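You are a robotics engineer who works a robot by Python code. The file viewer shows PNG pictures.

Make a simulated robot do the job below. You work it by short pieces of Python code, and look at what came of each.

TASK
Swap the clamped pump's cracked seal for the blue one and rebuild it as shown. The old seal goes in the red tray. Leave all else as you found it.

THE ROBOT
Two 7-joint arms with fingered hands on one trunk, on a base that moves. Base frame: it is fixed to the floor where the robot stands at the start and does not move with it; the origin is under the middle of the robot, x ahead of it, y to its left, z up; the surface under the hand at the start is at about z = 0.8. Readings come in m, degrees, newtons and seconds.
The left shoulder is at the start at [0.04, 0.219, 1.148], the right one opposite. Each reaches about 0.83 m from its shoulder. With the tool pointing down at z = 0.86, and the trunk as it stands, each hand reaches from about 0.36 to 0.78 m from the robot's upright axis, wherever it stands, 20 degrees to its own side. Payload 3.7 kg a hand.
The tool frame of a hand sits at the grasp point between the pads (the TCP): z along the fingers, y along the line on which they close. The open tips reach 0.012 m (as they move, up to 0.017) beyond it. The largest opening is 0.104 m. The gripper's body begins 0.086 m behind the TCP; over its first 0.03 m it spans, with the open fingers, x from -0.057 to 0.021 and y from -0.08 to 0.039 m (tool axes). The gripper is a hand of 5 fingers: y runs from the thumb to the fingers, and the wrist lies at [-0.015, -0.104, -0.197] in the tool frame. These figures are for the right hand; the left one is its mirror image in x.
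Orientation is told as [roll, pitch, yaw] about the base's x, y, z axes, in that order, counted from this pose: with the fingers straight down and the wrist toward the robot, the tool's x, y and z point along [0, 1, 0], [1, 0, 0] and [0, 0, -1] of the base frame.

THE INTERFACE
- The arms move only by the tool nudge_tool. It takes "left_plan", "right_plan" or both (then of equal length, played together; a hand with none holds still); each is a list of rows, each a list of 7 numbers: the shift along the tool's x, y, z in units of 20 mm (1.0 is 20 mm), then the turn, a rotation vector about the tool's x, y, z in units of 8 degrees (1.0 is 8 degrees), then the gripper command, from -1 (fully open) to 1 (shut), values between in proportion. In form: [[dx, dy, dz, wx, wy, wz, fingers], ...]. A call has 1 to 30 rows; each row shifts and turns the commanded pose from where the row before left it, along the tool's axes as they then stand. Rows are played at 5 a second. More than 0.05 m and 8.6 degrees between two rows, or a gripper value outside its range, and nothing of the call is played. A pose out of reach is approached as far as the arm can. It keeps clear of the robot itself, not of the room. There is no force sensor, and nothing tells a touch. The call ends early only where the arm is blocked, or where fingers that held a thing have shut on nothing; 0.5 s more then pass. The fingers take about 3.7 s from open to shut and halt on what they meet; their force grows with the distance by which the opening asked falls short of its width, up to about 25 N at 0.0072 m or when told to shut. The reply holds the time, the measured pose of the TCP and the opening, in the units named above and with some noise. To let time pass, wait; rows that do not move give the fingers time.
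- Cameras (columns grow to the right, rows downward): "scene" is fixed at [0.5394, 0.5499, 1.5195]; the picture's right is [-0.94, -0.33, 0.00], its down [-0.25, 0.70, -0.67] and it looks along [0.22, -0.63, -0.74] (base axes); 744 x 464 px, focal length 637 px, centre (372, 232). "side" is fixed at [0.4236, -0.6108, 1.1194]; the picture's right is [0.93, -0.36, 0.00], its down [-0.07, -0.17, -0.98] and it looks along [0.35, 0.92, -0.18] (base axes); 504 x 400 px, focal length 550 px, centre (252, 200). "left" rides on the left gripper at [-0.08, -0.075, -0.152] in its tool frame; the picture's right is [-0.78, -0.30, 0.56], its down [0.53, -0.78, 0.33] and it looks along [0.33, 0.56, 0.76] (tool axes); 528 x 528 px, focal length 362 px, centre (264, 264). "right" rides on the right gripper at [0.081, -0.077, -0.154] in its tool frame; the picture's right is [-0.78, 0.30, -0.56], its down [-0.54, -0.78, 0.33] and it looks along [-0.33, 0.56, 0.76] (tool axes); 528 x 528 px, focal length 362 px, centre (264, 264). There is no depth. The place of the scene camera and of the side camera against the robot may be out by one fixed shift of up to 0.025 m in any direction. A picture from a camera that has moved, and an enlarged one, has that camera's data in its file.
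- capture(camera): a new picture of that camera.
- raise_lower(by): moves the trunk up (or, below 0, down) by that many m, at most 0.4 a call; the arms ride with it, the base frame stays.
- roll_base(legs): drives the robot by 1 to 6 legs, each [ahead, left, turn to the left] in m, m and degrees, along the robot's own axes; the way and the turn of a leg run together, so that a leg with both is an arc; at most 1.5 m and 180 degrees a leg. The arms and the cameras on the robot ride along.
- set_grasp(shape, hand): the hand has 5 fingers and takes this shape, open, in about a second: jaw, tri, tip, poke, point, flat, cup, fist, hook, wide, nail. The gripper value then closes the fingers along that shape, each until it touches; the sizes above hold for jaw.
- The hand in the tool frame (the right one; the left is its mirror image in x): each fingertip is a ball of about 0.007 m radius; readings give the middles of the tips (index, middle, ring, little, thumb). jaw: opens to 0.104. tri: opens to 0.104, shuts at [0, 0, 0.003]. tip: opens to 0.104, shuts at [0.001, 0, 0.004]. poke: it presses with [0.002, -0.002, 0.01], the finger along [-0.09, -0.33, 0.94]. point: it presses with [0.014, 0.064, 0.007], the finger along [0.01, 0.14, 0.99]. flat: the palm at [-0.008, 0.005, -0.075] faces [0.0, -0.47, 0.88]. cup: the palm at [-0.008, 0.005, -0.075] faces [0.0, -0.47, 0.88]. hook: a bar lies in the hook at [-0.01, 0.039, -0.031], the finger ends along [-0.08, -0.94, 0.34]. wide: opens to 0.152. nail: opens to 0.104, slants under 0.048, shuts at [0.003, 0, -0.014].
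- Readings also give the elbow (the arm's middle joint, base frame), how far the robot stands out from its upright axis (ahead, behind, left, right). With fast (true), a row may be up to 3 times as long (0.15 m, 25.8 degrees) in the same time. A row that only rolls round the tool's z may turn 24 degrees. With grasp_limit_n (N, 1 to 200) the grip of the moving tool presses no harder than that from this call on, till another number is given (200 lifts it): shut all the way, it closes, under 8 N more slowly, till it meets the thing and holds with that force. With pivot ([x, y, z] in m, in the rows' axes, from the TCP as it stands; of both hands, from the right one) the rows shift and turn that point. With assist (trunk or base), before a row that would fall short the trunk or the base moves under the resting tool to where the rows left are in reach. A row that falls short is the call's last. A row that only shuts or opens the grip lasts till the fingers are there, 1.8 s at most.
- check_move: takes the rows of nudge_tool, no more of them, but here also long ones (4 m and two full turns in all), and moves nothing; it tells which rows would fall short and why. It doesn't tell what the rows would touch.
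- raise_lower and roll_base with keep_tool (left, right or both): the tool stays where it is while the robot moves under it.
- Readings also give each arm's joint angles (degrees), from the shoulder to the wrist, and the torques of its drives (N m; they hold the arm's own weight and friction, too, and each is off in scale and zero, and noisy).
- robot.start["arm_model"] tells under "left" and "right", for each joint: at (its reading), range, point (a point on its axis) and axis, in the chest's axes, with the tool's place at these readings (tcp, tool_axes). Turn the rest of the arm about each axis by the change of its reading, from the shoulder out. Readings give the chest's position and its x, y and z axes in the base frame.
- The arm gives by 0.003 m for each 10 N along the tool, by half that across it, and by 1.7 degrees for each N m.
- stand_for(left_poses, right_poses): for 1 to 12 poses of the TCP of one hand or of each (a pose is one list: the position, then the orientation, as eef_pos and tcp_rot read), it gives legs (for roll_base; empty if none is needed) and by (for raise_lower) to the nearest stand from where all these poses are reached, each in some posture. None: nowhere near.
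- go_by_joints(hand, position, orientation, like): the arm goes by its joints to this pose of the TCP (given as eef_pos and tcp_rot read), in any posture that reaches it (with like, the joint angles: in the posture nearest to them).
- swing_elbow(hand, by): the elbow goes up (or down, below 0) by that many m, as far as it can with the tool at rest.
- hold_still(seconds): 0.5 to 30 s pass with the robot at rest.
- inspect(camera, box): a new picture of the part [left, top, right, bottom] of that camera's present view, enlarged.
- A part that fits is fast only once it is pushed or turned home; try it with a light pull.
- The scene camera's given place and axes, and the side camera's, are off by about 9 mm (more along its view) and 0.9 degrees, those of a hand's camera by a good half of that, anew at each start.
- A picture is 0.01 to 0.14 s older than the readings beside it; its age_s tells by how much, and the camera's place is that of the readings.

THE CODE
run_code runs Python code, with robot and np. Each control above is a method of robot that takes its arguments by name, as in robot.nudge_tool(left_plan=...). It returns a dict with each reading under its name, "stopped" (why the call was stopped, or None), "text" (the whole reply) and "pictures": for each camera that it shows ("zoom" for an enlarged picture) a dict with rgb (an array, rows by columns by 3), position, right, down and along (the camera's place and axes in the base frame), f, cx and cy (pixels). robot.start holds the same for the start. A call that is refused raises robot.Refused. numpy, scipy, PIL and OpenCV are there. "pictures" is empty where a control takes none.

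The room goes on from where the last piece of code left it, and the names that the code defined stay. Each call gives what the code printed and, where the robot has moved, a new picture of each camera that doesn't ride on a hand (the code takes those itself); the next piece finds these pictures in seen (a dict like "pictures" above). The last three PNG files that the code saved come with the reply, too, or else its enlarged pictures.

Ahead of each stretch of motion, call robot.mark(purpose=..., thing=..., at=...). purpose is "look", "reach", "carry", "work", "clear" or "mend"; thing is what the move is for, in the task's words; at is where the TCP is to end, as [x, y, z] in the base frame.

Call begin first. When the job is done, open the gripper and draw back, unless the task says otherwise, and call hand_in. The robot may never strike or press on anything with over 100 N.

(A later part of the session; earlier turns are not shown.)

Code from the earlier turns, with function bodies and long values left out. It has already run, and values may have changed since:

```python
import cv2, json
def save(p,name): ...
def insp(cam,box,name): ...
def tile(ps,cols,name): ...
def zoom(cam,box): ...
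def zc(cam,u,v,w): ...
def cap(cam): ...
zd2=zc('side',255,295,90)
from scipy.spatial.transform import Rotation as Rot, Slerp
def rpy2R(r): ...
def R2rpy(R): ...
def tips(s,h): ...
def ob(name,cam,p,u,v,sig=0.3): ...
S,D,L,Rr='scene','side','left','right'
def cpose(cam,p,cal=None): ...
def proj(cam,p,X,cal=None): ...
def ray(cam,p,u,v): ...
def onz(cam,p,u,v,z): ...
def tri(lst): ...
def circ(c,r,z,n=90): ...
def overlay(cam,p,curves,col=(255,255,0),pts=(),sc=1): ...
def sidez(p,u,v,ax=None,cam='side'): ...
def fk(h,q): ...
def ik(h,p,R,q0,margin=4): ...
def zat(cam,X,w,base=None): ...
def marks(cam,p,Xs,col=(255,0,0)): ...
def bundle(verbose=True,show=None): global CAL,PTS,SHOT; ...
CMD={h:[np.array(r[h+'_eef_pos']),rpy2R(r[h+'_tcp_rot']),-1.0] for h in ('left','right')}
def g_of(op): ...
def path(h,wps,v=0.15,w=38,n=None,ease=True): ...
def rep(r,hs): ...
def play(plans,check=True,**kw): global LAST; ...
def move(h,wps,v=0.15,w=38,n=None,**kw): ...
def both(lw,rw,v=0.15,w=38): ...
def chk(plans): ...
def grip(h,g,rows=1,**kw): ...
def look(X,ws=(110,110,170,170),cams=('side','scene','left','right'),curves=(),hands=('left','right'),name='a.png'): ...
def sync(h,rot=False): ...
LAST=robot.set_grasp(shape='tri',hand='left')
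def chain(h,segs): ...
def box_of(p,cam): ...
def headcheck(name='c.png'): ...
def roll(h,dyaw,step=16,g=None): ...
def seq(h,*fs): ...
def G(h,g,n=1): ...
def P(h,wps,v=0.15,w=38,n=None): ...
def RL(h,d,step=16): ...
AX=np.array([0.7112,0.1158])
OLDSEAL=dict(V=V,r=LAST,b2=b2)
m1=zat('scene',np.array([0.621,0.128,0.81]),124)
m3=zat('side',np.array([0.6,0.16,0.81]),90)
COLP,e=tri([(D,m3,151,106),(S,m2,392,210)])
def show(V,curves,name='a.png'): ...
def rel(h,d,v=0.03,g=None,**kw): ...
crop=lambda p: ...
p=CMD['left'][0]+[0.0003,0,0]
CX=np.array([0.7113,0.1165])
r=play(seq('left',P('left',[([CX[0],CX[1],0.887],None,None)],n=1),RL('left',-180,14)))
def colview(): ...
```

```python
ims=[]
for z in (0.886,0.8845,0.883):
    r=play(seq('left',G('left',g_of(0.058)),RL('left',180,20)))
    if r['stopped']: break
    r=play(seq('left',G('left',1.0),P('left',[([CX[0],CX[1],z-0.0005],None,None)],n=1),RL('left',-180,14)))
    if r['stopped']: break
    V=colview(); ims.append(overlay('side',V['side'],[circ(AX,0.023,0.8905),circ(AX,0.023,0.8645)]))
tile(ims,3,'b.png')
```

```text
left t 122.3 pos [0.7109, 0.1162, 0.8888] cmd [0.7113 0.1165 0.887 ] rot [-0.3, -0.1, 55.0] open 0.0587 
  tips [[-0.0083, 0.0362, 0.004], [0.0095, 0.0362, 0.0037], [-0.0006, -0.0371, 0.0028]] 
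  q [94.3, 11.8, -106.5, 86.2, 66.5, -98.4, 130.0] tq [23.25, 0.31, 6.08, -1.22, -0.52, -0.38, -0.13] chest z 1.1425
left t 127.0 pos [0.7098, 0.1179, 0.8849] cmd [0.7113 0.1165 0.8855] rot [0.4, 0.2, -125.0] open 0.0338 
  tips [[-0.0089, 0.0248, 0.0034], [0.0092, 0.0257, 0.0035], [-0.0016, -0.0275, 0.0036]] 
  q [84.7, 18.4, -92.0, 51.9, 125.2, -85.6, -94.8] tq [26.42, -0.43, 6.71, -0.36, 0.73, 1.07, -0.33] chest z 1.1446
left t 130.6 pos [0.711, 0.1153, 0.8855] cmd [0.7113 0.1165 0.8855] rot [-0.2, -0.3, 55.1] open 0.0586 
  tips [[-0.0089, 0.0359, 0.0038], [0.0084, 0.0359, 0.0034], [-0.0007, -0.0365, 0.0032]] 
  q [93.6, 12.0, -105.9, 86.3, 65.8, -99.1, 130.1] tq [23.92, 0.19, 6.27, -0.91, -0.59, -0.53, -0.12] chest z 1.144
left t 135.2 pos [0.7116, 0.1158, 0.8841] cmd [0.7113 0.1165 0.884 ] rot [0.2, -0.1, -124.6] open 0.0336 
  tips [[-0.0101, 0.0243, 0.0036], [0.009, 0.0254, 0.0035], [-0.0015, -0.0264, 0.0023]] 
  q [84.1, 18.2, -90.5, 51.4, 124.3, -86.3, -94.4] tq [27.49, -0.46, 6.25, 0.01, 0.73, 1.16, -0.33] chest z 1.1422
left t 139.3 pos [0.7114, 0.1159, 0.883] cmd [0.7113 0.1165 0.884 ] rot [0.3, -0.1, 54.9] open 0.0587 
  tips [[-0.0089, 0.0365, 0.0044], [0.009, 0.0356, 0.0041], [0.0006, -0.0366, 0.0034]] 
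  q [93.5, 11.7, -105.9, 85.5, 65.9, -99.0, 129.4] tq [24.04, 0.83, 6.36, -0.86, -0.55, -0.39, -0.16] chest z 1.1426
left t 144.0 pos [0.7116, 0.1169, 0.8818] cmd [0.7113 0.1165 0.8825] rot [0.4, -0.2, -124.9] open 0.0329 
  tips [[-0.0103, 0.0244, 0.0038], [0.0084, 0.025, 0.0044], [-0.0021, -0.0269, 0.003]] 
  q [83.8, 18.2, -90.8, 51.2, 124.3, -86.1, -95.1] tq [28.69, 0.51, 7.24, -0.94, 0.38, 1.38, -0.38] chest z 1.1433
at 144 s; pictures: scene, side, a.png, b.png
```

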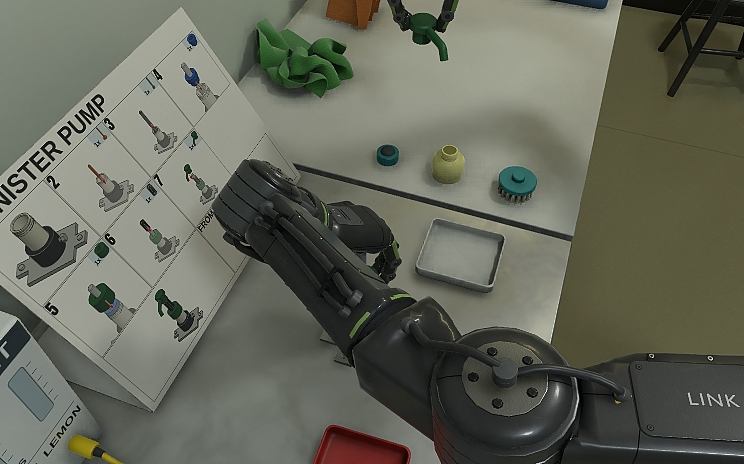

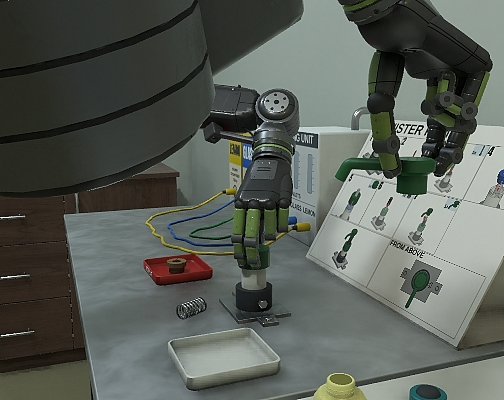

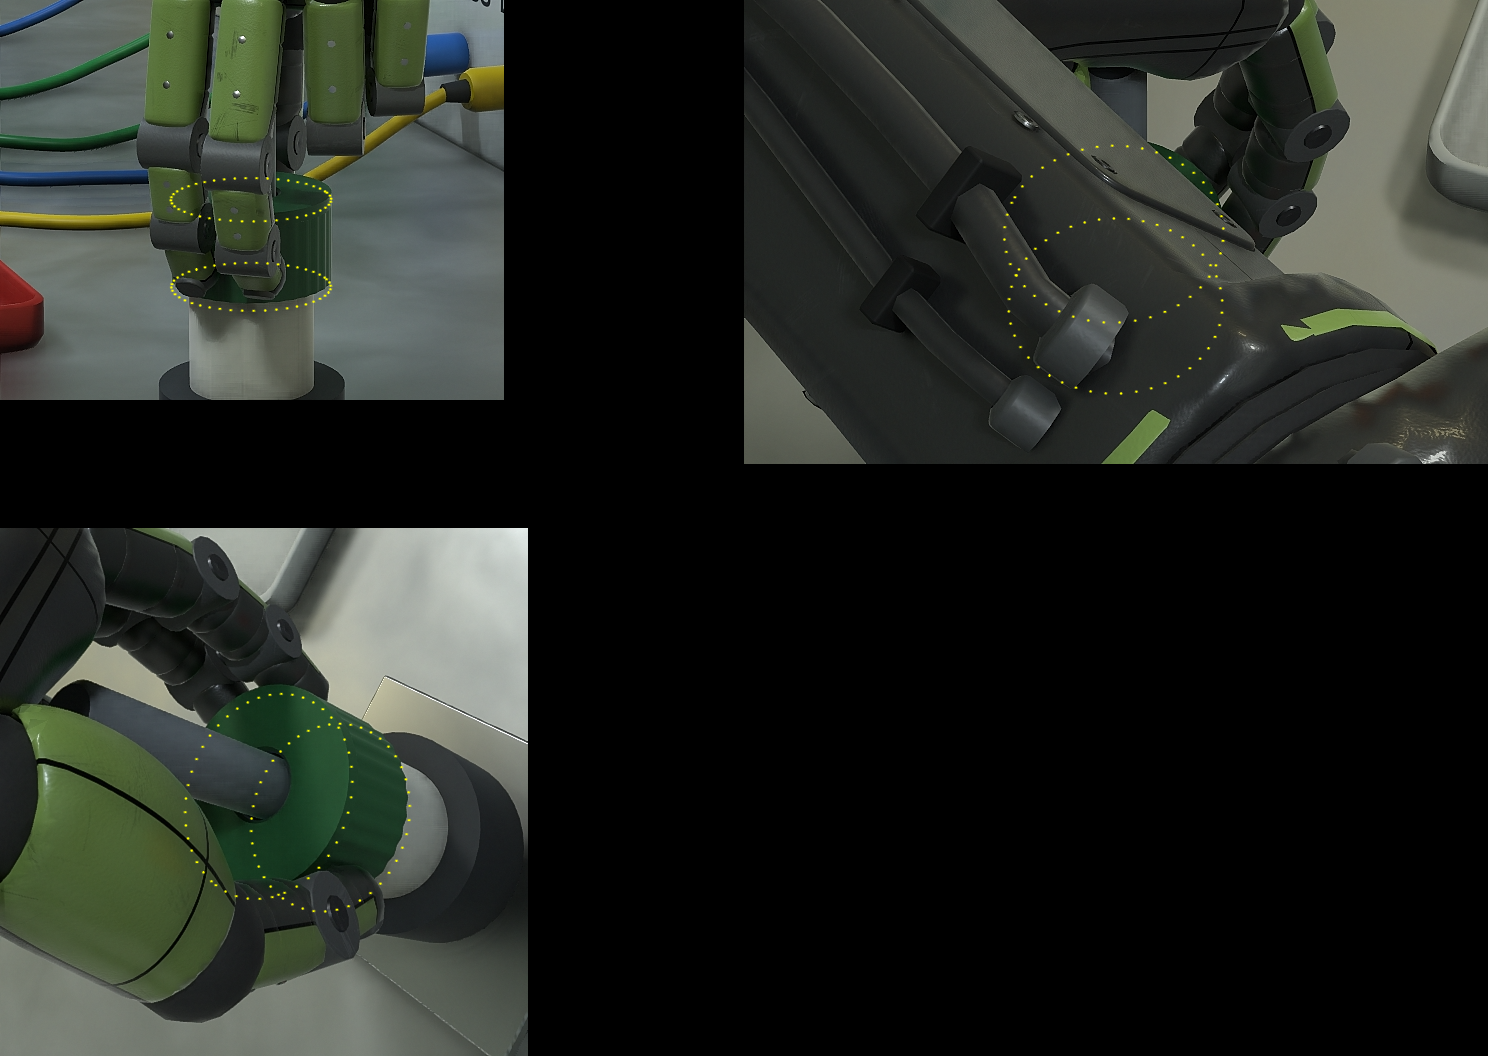

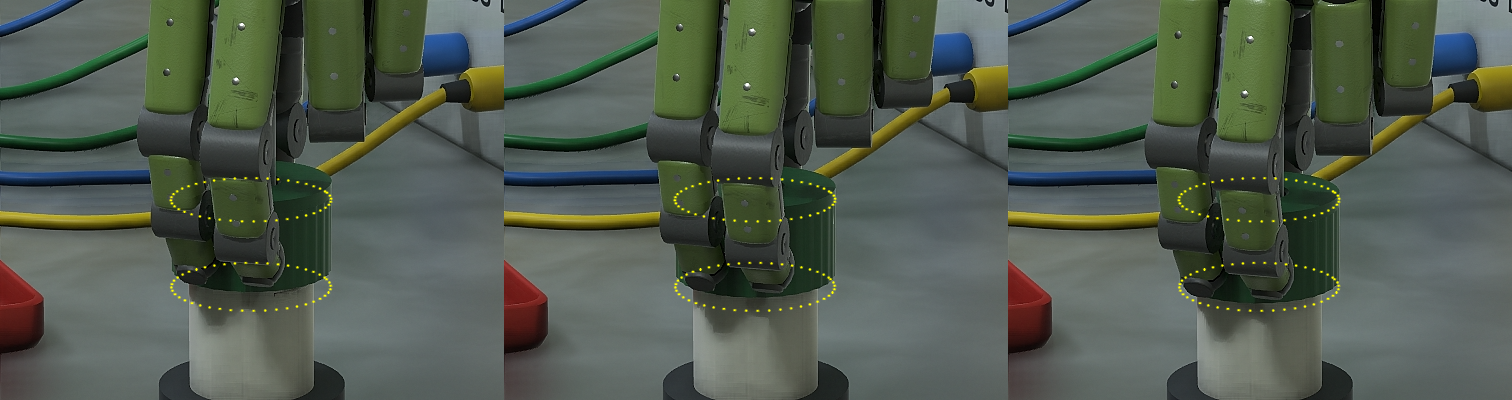

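```python
pl=seq('left',G('left',g_of(0.058)),RL('left',192,20),RL('left',-210,20)); chk(pl)
r=play(seq('left',G('left',g_of(0.058)),RL('left',192,20)))
r=play(seq('left',G('left',1.0),P('left',[([CX[0],CX[1],0.8812],None,None)],n=1),RL('left',-180,14)))
def colcmp(name='b.png'):
    n=zoom('side',box_of(zd2,'side'))
    crop=lambda p:cv2.resize(p['rgb'][0:130,150:345],None,fx=4,fy=4,interpolation=cv2.INTER_CUBIC)
    tile([crop(zd2),crop(n)],2,name); return n
V=colview(); c1=colcmp()
```

```text
every row is in reach
left fingertips at the last pose, as now bent (base frame): [[0.686, 0.11, 0.878], [0.697, 0.094, 0.878], [0.729, 0.098, 0.947], [0.737, 0.089, 0.952], [0.732, 0.134, 0.879]]
left t 147.7 pos [0.7115, 0.1165, 0.8835] cmd [0.7113 0.1165 0.8825] rot [0.0, 0.1, 67.3] open 0.0588 
  tips [[-0.0076, 0.0363, 0.004], [0.0086, 0.0354, 0.0035], [0.0, -0.038, 0.0026]] 
  q [94.3, 8.1, -107.9, 79.1, 72.8, -101.3, 137.7] tq [23.89, 0.05, 5.9, -0.99, -0.42, -0.6, -0.15] chest z 1.1426
left t 152.3 pos [0.7125, 0.116, 0.8803] cmd [0.7113 0.1165 0.8812] rot [0.1, -0.2, -112.9] open 0.0342 
  tips [[-0.0105, 0.0247, 0.0035], [0.0081, 0.0255, 0.0032], [-0.0025, -0.0271, 0.0026]] 
  q [85.0, 23.4, -93.4, 59.8, 125.9, -75.9, -83.4] tq [28.2, 0.36, 8.0, -0.14, 0.76, 0.62, -0.12] chest z 1.1421
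at 152 s; pictures: scene, side, a.png, b.png
```

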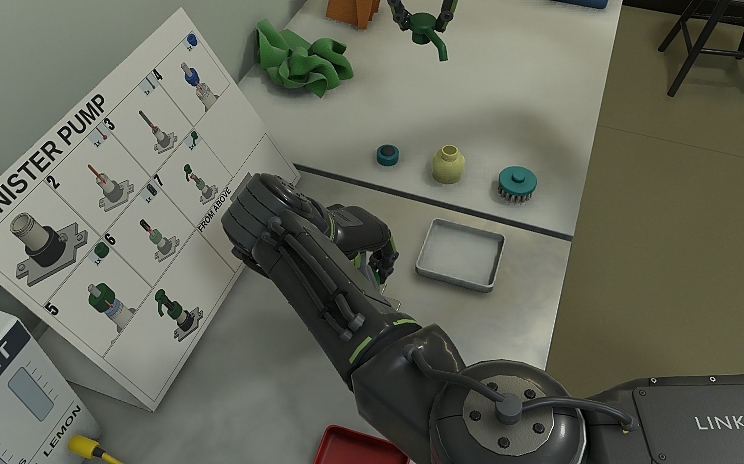

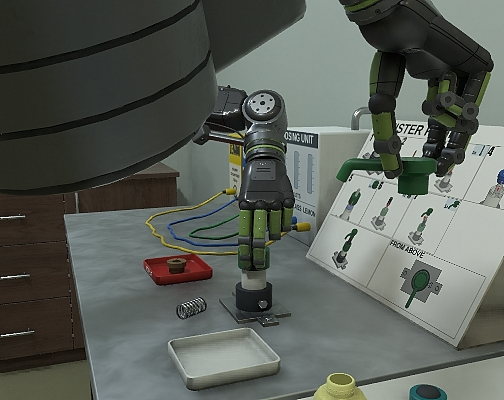

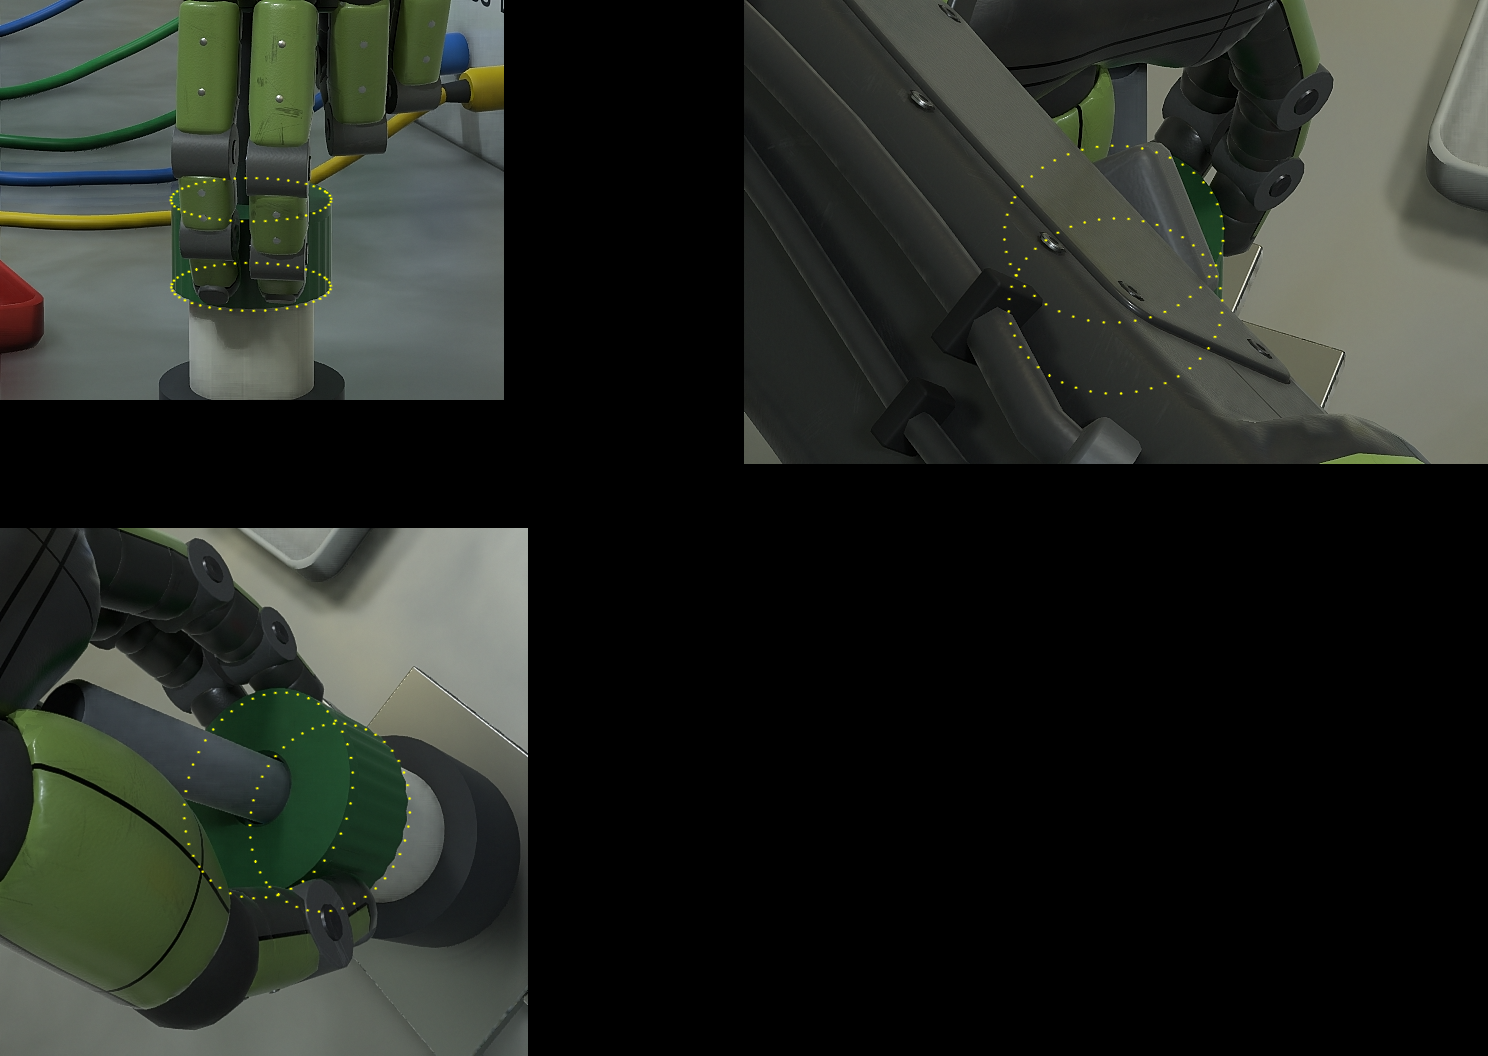

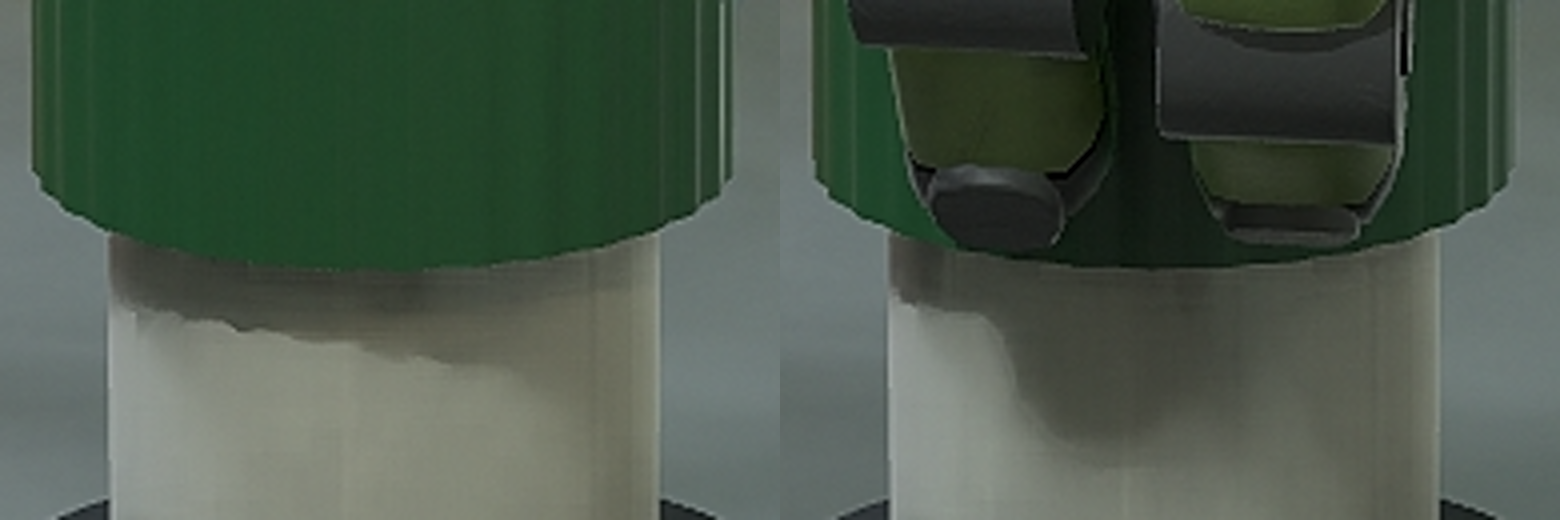

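```python
LB=box_of(zat('left',np.r_[AX,0.875],130),'left')
k0=zoom('left',LB)
r=play(roll('left',-22,6))
k1=zoom('left',LB)
br=lambda p:np.clip(p['rgb'].astype(float)*1.8,0,255).astype(np.uint8)
tile([br(k0),br(k1)],2,'a.png'); c2=colcmp()
```

```text
left t 153.6 pos [0.7121, 0.1161, 0.8802] cmd [0.7113 0.1165 0.8812] rot [0.1, -0.3, -134.8] open 0.0343 
  tips [[-0.008, 0.0245, 0.0037], [0.0092, 0.0257, 0.0041], [-0.0025, -0.0271, 0.0026]] 
  q [84.3, 13.4, -91.8, 43.6, 124.5, -93.4, -105.3] tq [28.43, 0.27, 6.43, -0.12, 0.89, 0.2, -0.18] chest z 1.1421
at 154 s; pictures: scene, side, a.png, b.png
```

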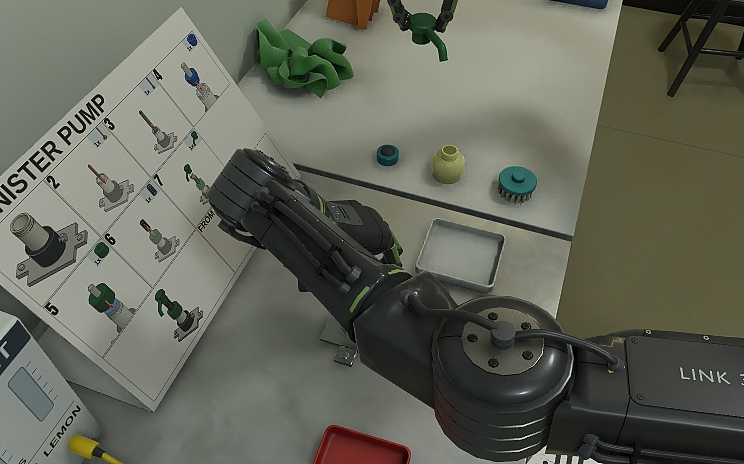

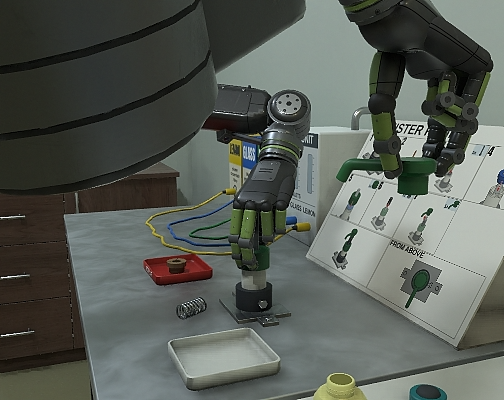

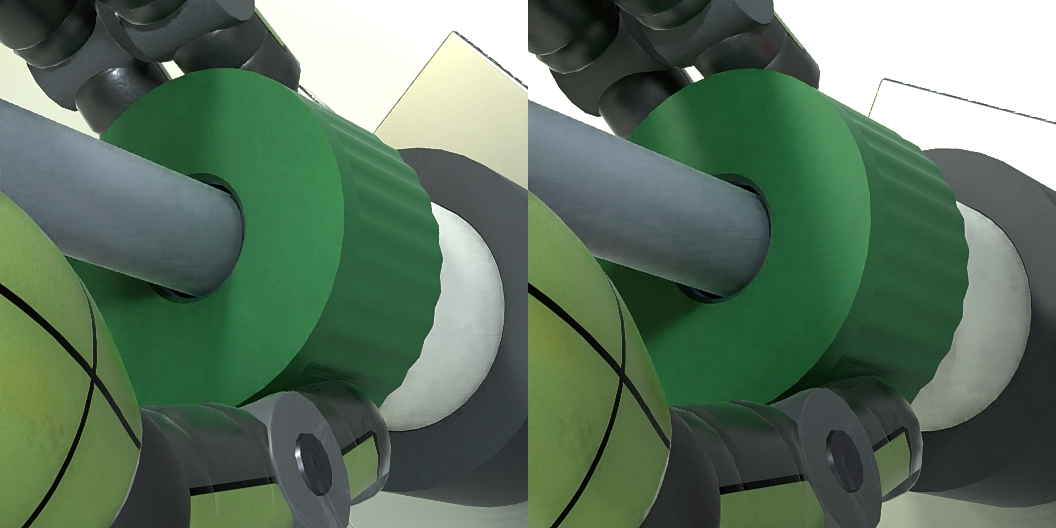

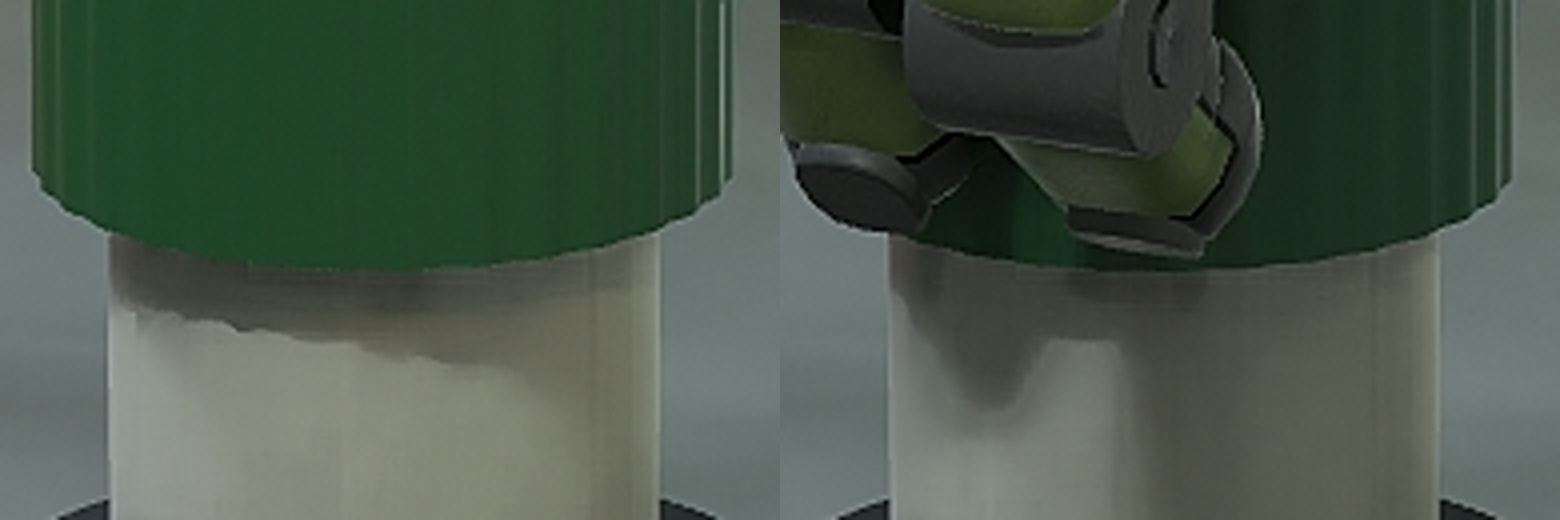

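```python
print(LAST.get("left joints allow a turn about the tool's z of"))
pl=roll('left',-8,4)
r=play(pl)
k2=zoom('left',LB); c3=zoom('side',box_of(zd2,'side'))
crop=lambda p:np.clip(cv2.resize(p['rgb'][0:90,245:345],None,fx=5,fy=5,interpolation=cv2.INTER_CUBIC)*1.8,0,255).astype(np.uint8)
tile([br(k1),br(k2)],2,'a.png'); tile([crop(zd2),crop(c2),crop(c3)],3,'b.png')
def edge(p):
    a=p['rgb'].astype(float); out=[]
    for u in range(280,305):
        col=a[45:80,u,0]; lo=col[:6].mean(); hi=col[-8:].mean()
        out.append(80-np.sum(np.clip((col-lo)/(hi-lo),0,1)))
    return np.mean(out)
print([round(edge(p),2) for p in (zd2,c1,c2,c3)])
```

```text
[30.0, -80.0]
left t 154.5 pos [0.7122, 0.1158, 0.8802] cmd [0.7113 0.1165 0.8812] rot [-0.1, 0.0, -142.4] open 0.0343 
  tips [[-0.008, 0.0245, 0.0037], [0.0092, 0.0257, 0.0041], [-0.0033, -0.0272, 0.0028]] 
  q [84.4, 9.2, -92.0, 37.2, 122.8, -99.1, -113.1] tq [29.85, -0.26, 5.72, -0.02, 0.98, 0.42, -0.47] chest z 1.1421
[np.float64(65.51), np.float64(63.3), np.float64(64.67), np.float64(65.0)]
at 154 s; pictures: scene, side, a.png, b.png
```

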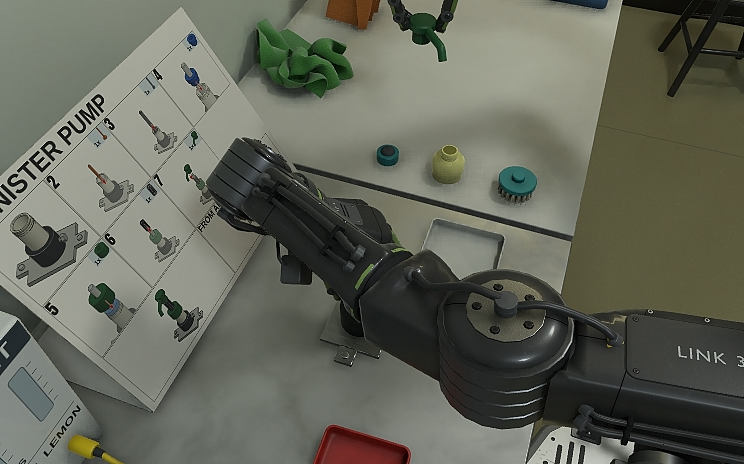

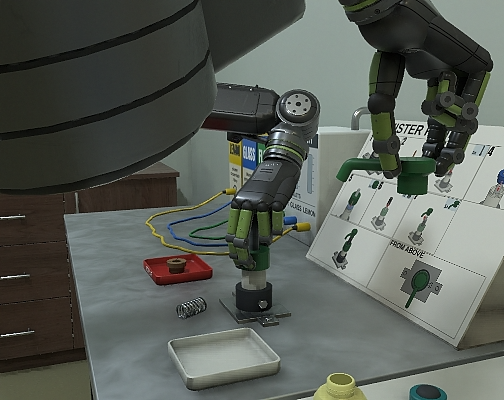

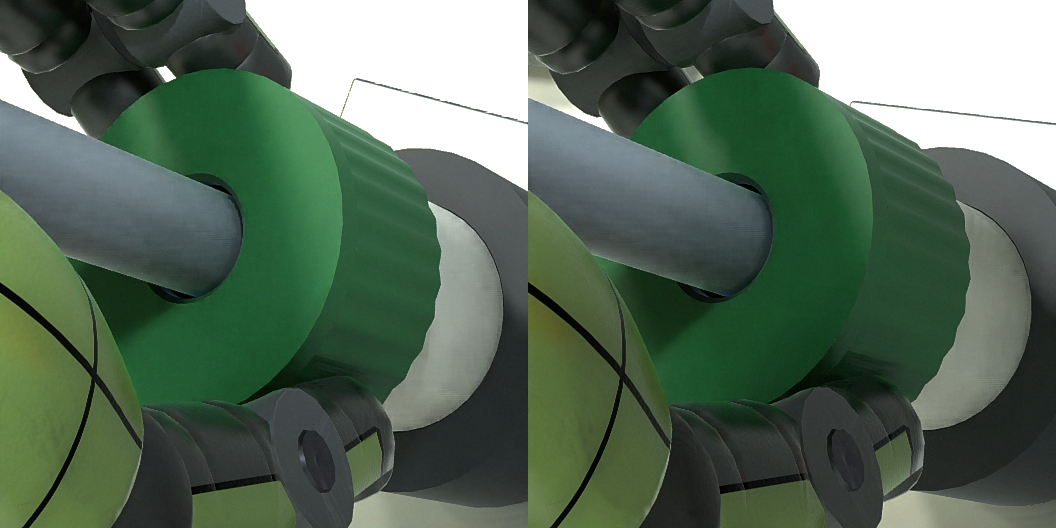

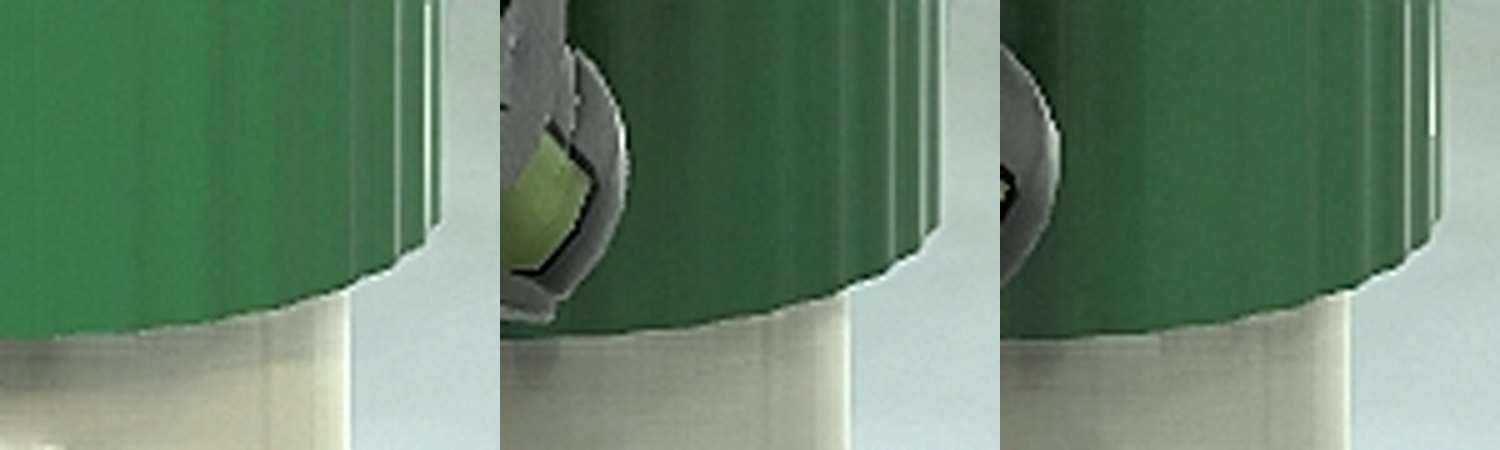

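```python
r=play(roll('left',-9,4.5))
k3=zoom('left',LB); c4=zoom('side',box_of(zd2,'side'))
tile([br(k2),br(k3)],2,'a.png'); tile([crop(zd2),crop(c3),crop(c4)],3,'b.png')
print([round(edge(p),2) for p in (zd2,c1,c2,c3,c4)], LAST.get("left joints allow a turn about the tool's z of"))
```

```text
left t 155.3 pos [0.7128, 0.1155, 0.8802] cmd [0.7113 0.1165 0.8812] rot [-0.2, 0.0, -151.0] open 0.0341 
  tips [[-0.0078, 0.0259, 0.0034], [0.0092, 0.0257, 0.0041], [-0.0059, -0.0258, 0.0026]] 
  q [84.5, 3.8, -92.7, 28.6, 120.4, -105.3, -123.5] tq [31.09, 0.44, 4.89, -0.01, 0.68, 0.46, -0.55] chest z 1.1431
[np.float64(65.51), np.float64(63.3), np.float64(64.67), np.float64(65.0), np.float64(65.43)] [10.0, -100.0]
at 155 s; pictures: scene, side, a.png, b.png
```

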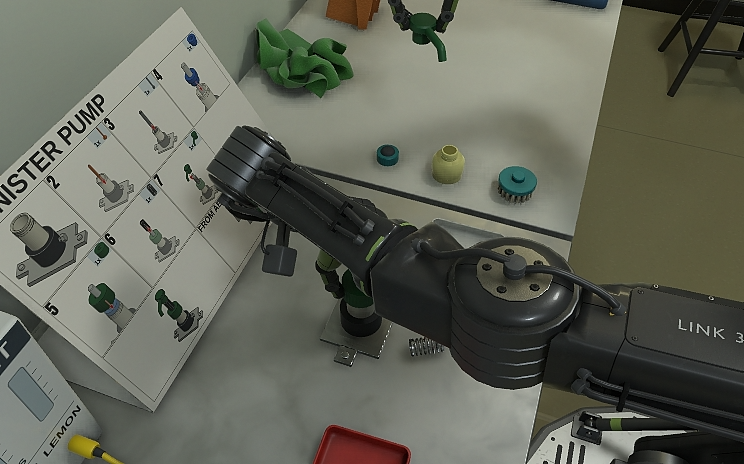

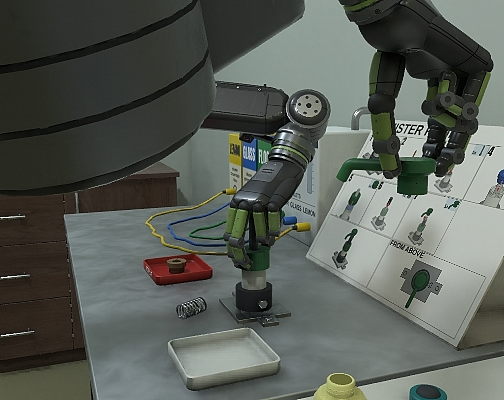

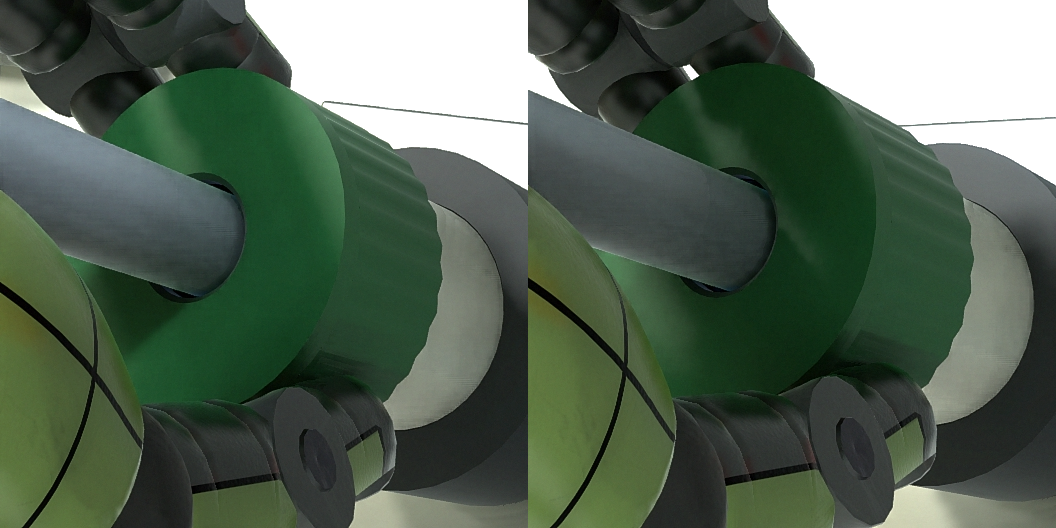

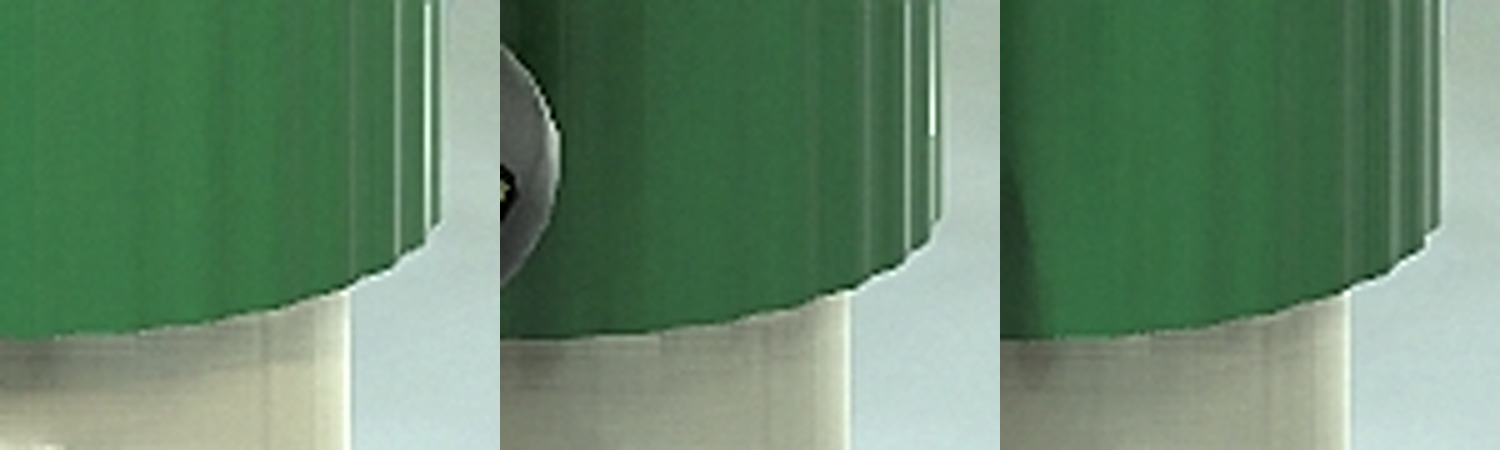

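```python
E1,e1=tri([(S,m1,478,218),(D,m3,297,723-464)]);E2,e2=tri([(S,m1,287,245),(D,m3,414,679-464)])
print(E1,e1,E2,e2,np.linalg.norm(E2-E1),np.degrees(np.arctan2(*(E2-E1)[[1,0]])))
SC=(E1+E2)/2; SAZ=np.degrees(np.arctan2(*(E2-E1)[[1,0]])); print(SC)
def intool(rd,cam,p,u,v,ax,val):
    o,d=ray(cam,p,u,v);R=rpy2R(rd['left_tcp_rot']);o=R.T@(o-np.array(rd['left_eef_pos']));d=R.T@d
    return o+d*(val-o[ax])/d[ax]
rd=OLDSEAL['r'];Vv=OLDSEAL['V']
for x in (0.05,0.055):
    print('little PIP',intool(rd,S,Vv['scene'],144,230,0,x),'DIP',intool(rd,S,Vv['scene'],243,250,0,x-0.005),'MCP',intool(rd,S,Vv['scene'],115,90,0,x-0.008))
print('ring PIP',intool(rd,D,Vv['side'],349,62,0,0.021),'mid PIP',intool(rd,D,Vv['side'],461,80,0,0.002),'idx PIP',intool(rd,D,Vv['side'],421,95,0,-0.018))
ch=np.array(LAST['chest position']); q=np.array(LAST['left_joint angles'])
Rg=rpy2R([0,0,SAZ-90])
for pos,yaw in [(np.r_[AX,0.93],-130),(np.r_[AX,0.97],-100),(SC+[0,0,0.08],SAZ-90),(SC,SAZ-90)]:
    q,e=ik('left',pos-ch,rpy2R([0,0,yaw]),q);print(q.round(),round(e,2))
qg=q
def Rins(phi,down=True):
    z=np.array([np.cos(np.radians(phi)),np.sin(np.radians(phi)),0]);x=np.array([0,0,-1. if down else 1.]);return np.array([x,np.cross(z,x),z]).T
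for phi,dn in [(-130,1),(-110,1),(-90,1),(-70,1),(-50,1),(-30,1),(29,0),(0,0)]:
    Ri=Rins(phi,dn); sl=Slerp([0,1],Rot.from_matrix([Rg,Ri])); q=qg.copy(); Q=[];es=[]
    q,e=ik('left',SC+[-0.01,0.01,0.07]-ch,Rg,q)
    for s in np.linspace(0,1,13):
        pos=(1-s)*(SC+[-0.01,0.01,0.07])+s*np.r_[AX,0.99]
        q,e=ik('left',pos-ch,sl(s).as_matrix(),q);Q.append(q);es.append(e)
    q2,e=ik('left',np.r_[AX,0.915]-ch,Ri,q)
    Q=np.array(Q);print(phi,dn,'ang',round(np.degrees(Rot.from_matrix(Rg.T@Ri).magnitude())),'end',q.round(),q2.round(),'err',round(max(es+[e]),2),'min|j6|',np.abs(Q[:,5]).min().round(),'elbow',(fk('left',q2)[2][3]+ch).round(2))
```

```text
[0.6019 0.1171 0.8098] [0.00026595056267890855, 0.00026595056267911206] [0.6378 0.1365 0.8094] [0.0002849584771328189, 0.00028495847713296804] 0.04077016504172761 28.410308750224743
[0.6198 0.1268 0.8096]
little PIP [ 0.05    0.0154 -0.0418] DIP [ 0.045  -0.0064 -0.0487] MCP [ 0.042   0.0282 -0.0678]
little PIP [ 0.055   0.0101 -0.0515] DIP [ 0.05   -0.0113 -0.0582] MCP [ 0.047   0.0229 -0.0768]
ring PIP [ 0.021   0.0264 -0.0338] mid PIP [ 0.002   0.0541 -0.0333] idx PIP [-0.018   0.0422 -0.0344]
[ 88.  16. -89.  47. 125. -94. -97.] 0.0
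[ 92.  28. -90.  69. 124. -74. -64.] 0.0
[ 79.  49. -88. 113.  79. -51.   4.] 0.0
[ 70.  47. -92. 108.  70. -43.   3.] 0.0
-130 1 ang 92 end [ 61.  30. -62.  50. 155. -77.  -6.] [ 58.  22. -63.  34. 154. -84. -17.] err 0.0 min|j6| 50.0 elbow [0.48 0.36 0.99]
-110 1 ang 97 end [ 49.  42. -56.  79. 153. -45.  -2.] [ 43.  37. -55.  68. 154. -51. -13.] err 0.0 min|j6| 45.0 elbow [0.41 0.43 0.96]
-90 1 ang 105 end [ 39.  49. -52.  99. 146. -14.   4.] [ 28.  41. -44.  90. 146. -22.  -9.] err 0.0 min|j6| 14.0 elbow [0.35 0.45 0.93]
-70 1 ang 115 end [ 60.  55. -87. 114. 134.  31.  25.] [ 51.  50. -88. 104. 113.  32.  40.] err 0.0 min|j6| 2.0 elbow [0.39 0.49 1.01]
-50 1 ang 127 end [  3.   1. -13. 121.   0. -34.  92.] [ -2.   2. -13. 111.   0. -18.  92.] err 0.0 min|j6| 18.0 elbow [0.23 0.27 0.83]
-30 1 ang 140 end [ -2. -16. -17. 119. -45. -34. 112.] [ -7. -15. -14. 109. -62. -22. 133.] err 0.0 min|j6| 25.0 elbow [0.21 0.17 0.84]
29 0 ang 90 end [  80.   29. -109.  121.  -21.  -89.   15.] [  72.   26. -114.  113.  -30.  -88.   22.] err 0.0 min|j6| 50.0 elbow [0.5  0.38 1.05]
0 0 ang 93 end [ 58.  51. -82. 123. -31. -35.   7.] [ 46.  48. -81. 114. -52. -31.  18.] err 0.0 min|j6| 35.0 elbow [0.39 0.48 0.99]
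at 155 s; pictures: none, as the robot has not moved
```

```python
def rows_to(h,poses):
    pp,RR,_=CMD[h];rows=[]
    for a,B,gg in poses:
        rows.append(list(RR.T@(a-pp)/0.02)+list(np.degrees(Rot.from_matrix(RR.T@B).as_rotvec())/8)+[gg]);pp,RR=a,B
    return np.array(rows)
SG=SC-0.003*Rg[:,0]; SG[2]=0.8135
for phi in (-120,-110,-100):
    Ri=Rins(phi)
    poses=[(np.r_[AX,0.93],rpy2R([0,0,-135]),0),(np.r_[AX,0.972],rpy2R([0,0,-118]),0),(SG+[-0.01,0.005,0.08],Rg,0),(SG,Rg,0),(SG+[-0.015,0.015,0.08],Rg,0),(np.array([0.68,0.14,0.995]),Ri,0),(np.r_[AX,0.98],Ri,0),(np.r_[AX,0.915],Ri,0),(np.r_[AX,0.92]-0.06*Ri[:,2],Ri,0)]
    print(phi,robot.check_move(left_plan=rows_to('left',poses).tolist())['text'])
```

```text
-120 every row is in reach
left fingertips at the last pose, as now bent (base frame): [[0.762, 0.151, 0.928], [0.761, 0.151, 0.911], [0.771, 0.226, 0.895], [0.771, 0.232, 0.883], [0.717, 0.177, 0.925]]
-110 every row is in reach
left fingertips at the last pose, as now bent (base frame): [[0.755, 0.159, 0.928], [0.754, 0.159, 0.911], [0.751, 0.235, 0.895], [0.75, 0.24, 0.883], [0.706, 0.178, 0.925]]
-100 every row is in reach
left fingertips at the last pose, as now bent (base frame): [[0.746, 0.166, 0.928], [0.745, 0.166, 0.911], [0.729, 0.24, 0.895], [0.728, 0.245, 0.883], [0.695, 0.176, 0.925]]
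at 155 s; pictures: scene, side
```

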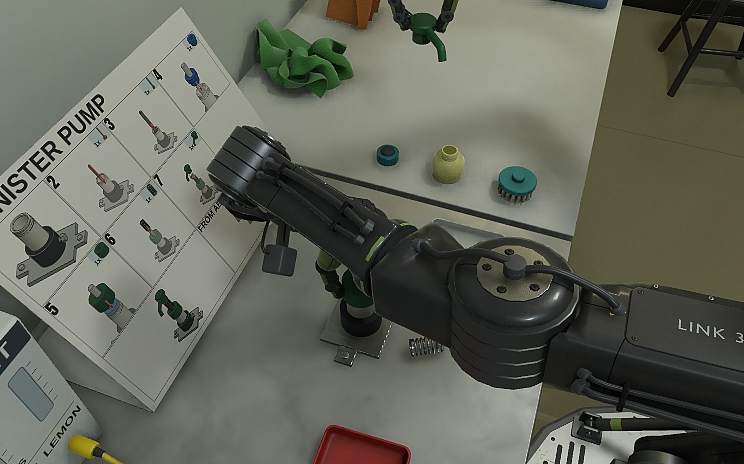

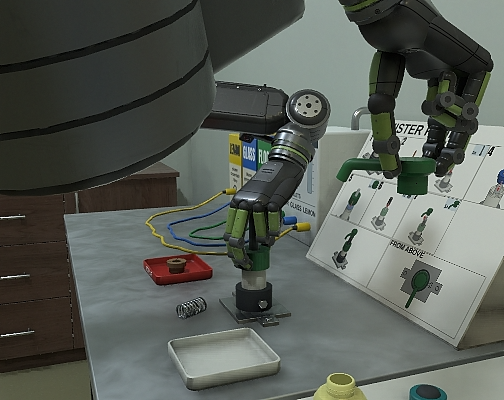

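```python
def handpts(g):
    op=(1-g)*0.052 if g<0.99 else 0.02; y=op/2+0.007
    return np.array([[-.009,y,.004,.009],[.009,y,.004,.009],[0,-y,.003,.010],[-.009,y*0.5+.027,-.034,.011],[.011,y*0.5+.039,-.033,.011],[0,-y*.7-.017,-.014,.011],[0,-.045,-.045,.014],[-.005,-.04,-.07,.016],
      [.03,.026,-.034,.011],[.047,.015,-.044,.011],[.045,.026,-.072,.013],[.028,.032,-.07,.012],[.026,-.007,-.054,.008],[.036,-.009,-.058,.008],[0,0,-.105,.02],[-.085,-.083,-.163,.026],[.015,-.104,-.197,.06]])
def clear(poses):
    out=[]
    for p,R,g in poses:
        H=handpts(g);W=p+H[:,:3]@R.T;rr=np.linalg.norm(W[:,:2]-AX,axis=1);d=1
        for rad,top in [(0.007,0.949),(0.023,0.8905),(0.027,0.835)]:
            d=min(d,(np.hypot(np.maximum(rr-rad,0),np.maximum(W[:,2]-top,0))-H[:,3]).min())
        out.append(d)
    return np.round(out,3)
robot.mark(purpose='clear',thing='collar',at=[float(AX[0]),float(AX[1]),0.97])
r=grip('left',g_of(0.058))
pl=seq('left',P('left',[([CX[0],CX[1],0.94],-130,None),([0.698,0.118,0.976],-112,None),([0.64,0.124,0.965],-88,g_of(0.045)),(SG+[-0.008,0.002,0.075],SAZ-90-4,g_of(0.038)),(SG+[-0.002,0.001,0.025],SAZ-90,None)],v=0.13),P('left',[(SG+[0,0.001,0.0005],None,None)],v=0.04))
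c=clear(pl['left'][1]);print(c); assert c.min()>0.002
robot.mark(purpose='mend',thing='spring',at=[float(x) for x in SG])
r=play(pl)
V=look(SC+[0,0,0.01],ws=(100,130,180),cams=('side','scene','left'),hands=('left',))
c5=colcmp(); print(edge(zd2),edge(c5))
```

```text
left t 157.3 pos [0.7125, 0.1154, 0.8808] cmd [0.7113 0.1165 0.8812] rot [-0.2, -0.1, -152.0] open 0.0588 
  tips [[-0.0095, 0.0368, 0.0036], [0.0092, 0.0375, 0.0043], [0.0004, -0.0363, 0.0027]] 
  q [84.6, 3.7, -92.8, 28.6, 120.1, -105.8, -124.2] tq [26.63, 0.29, 3.78, -0.31, 0.61, -0.47, -0.14] chest z 1.1426
[0.003 0.014 0.02  0.019 0.022 0.027 0.032 0.039 0.049 0.045 0.034 0.036 0.031 0.02  0.017 0.015 0.011 0.008 0.007 0.007]
left t 162.4 pos [0.616, 0.1271, 0.815] cmd [0.6172 0.1264 0.814 ] rot [0.1, 0.1, -61.8] open 0.0375 
  tips [[-0.0091, 0.0264, 0.0046], [0.009, 0.0261, 0.0042], [0.0002, -0.0266, 0.003]] 
  q [89.5, 44.2, -114.8, 110.2, 72.4, -30.0, 11.9] tq [18.78, 0.21, 7.48, 0.18, -0.14, 0.82, -0.05] chest z 1.1421
65.51155286562584 64.66749550339156
at 162 s; pictures: scene, side, a.png, b.png
```

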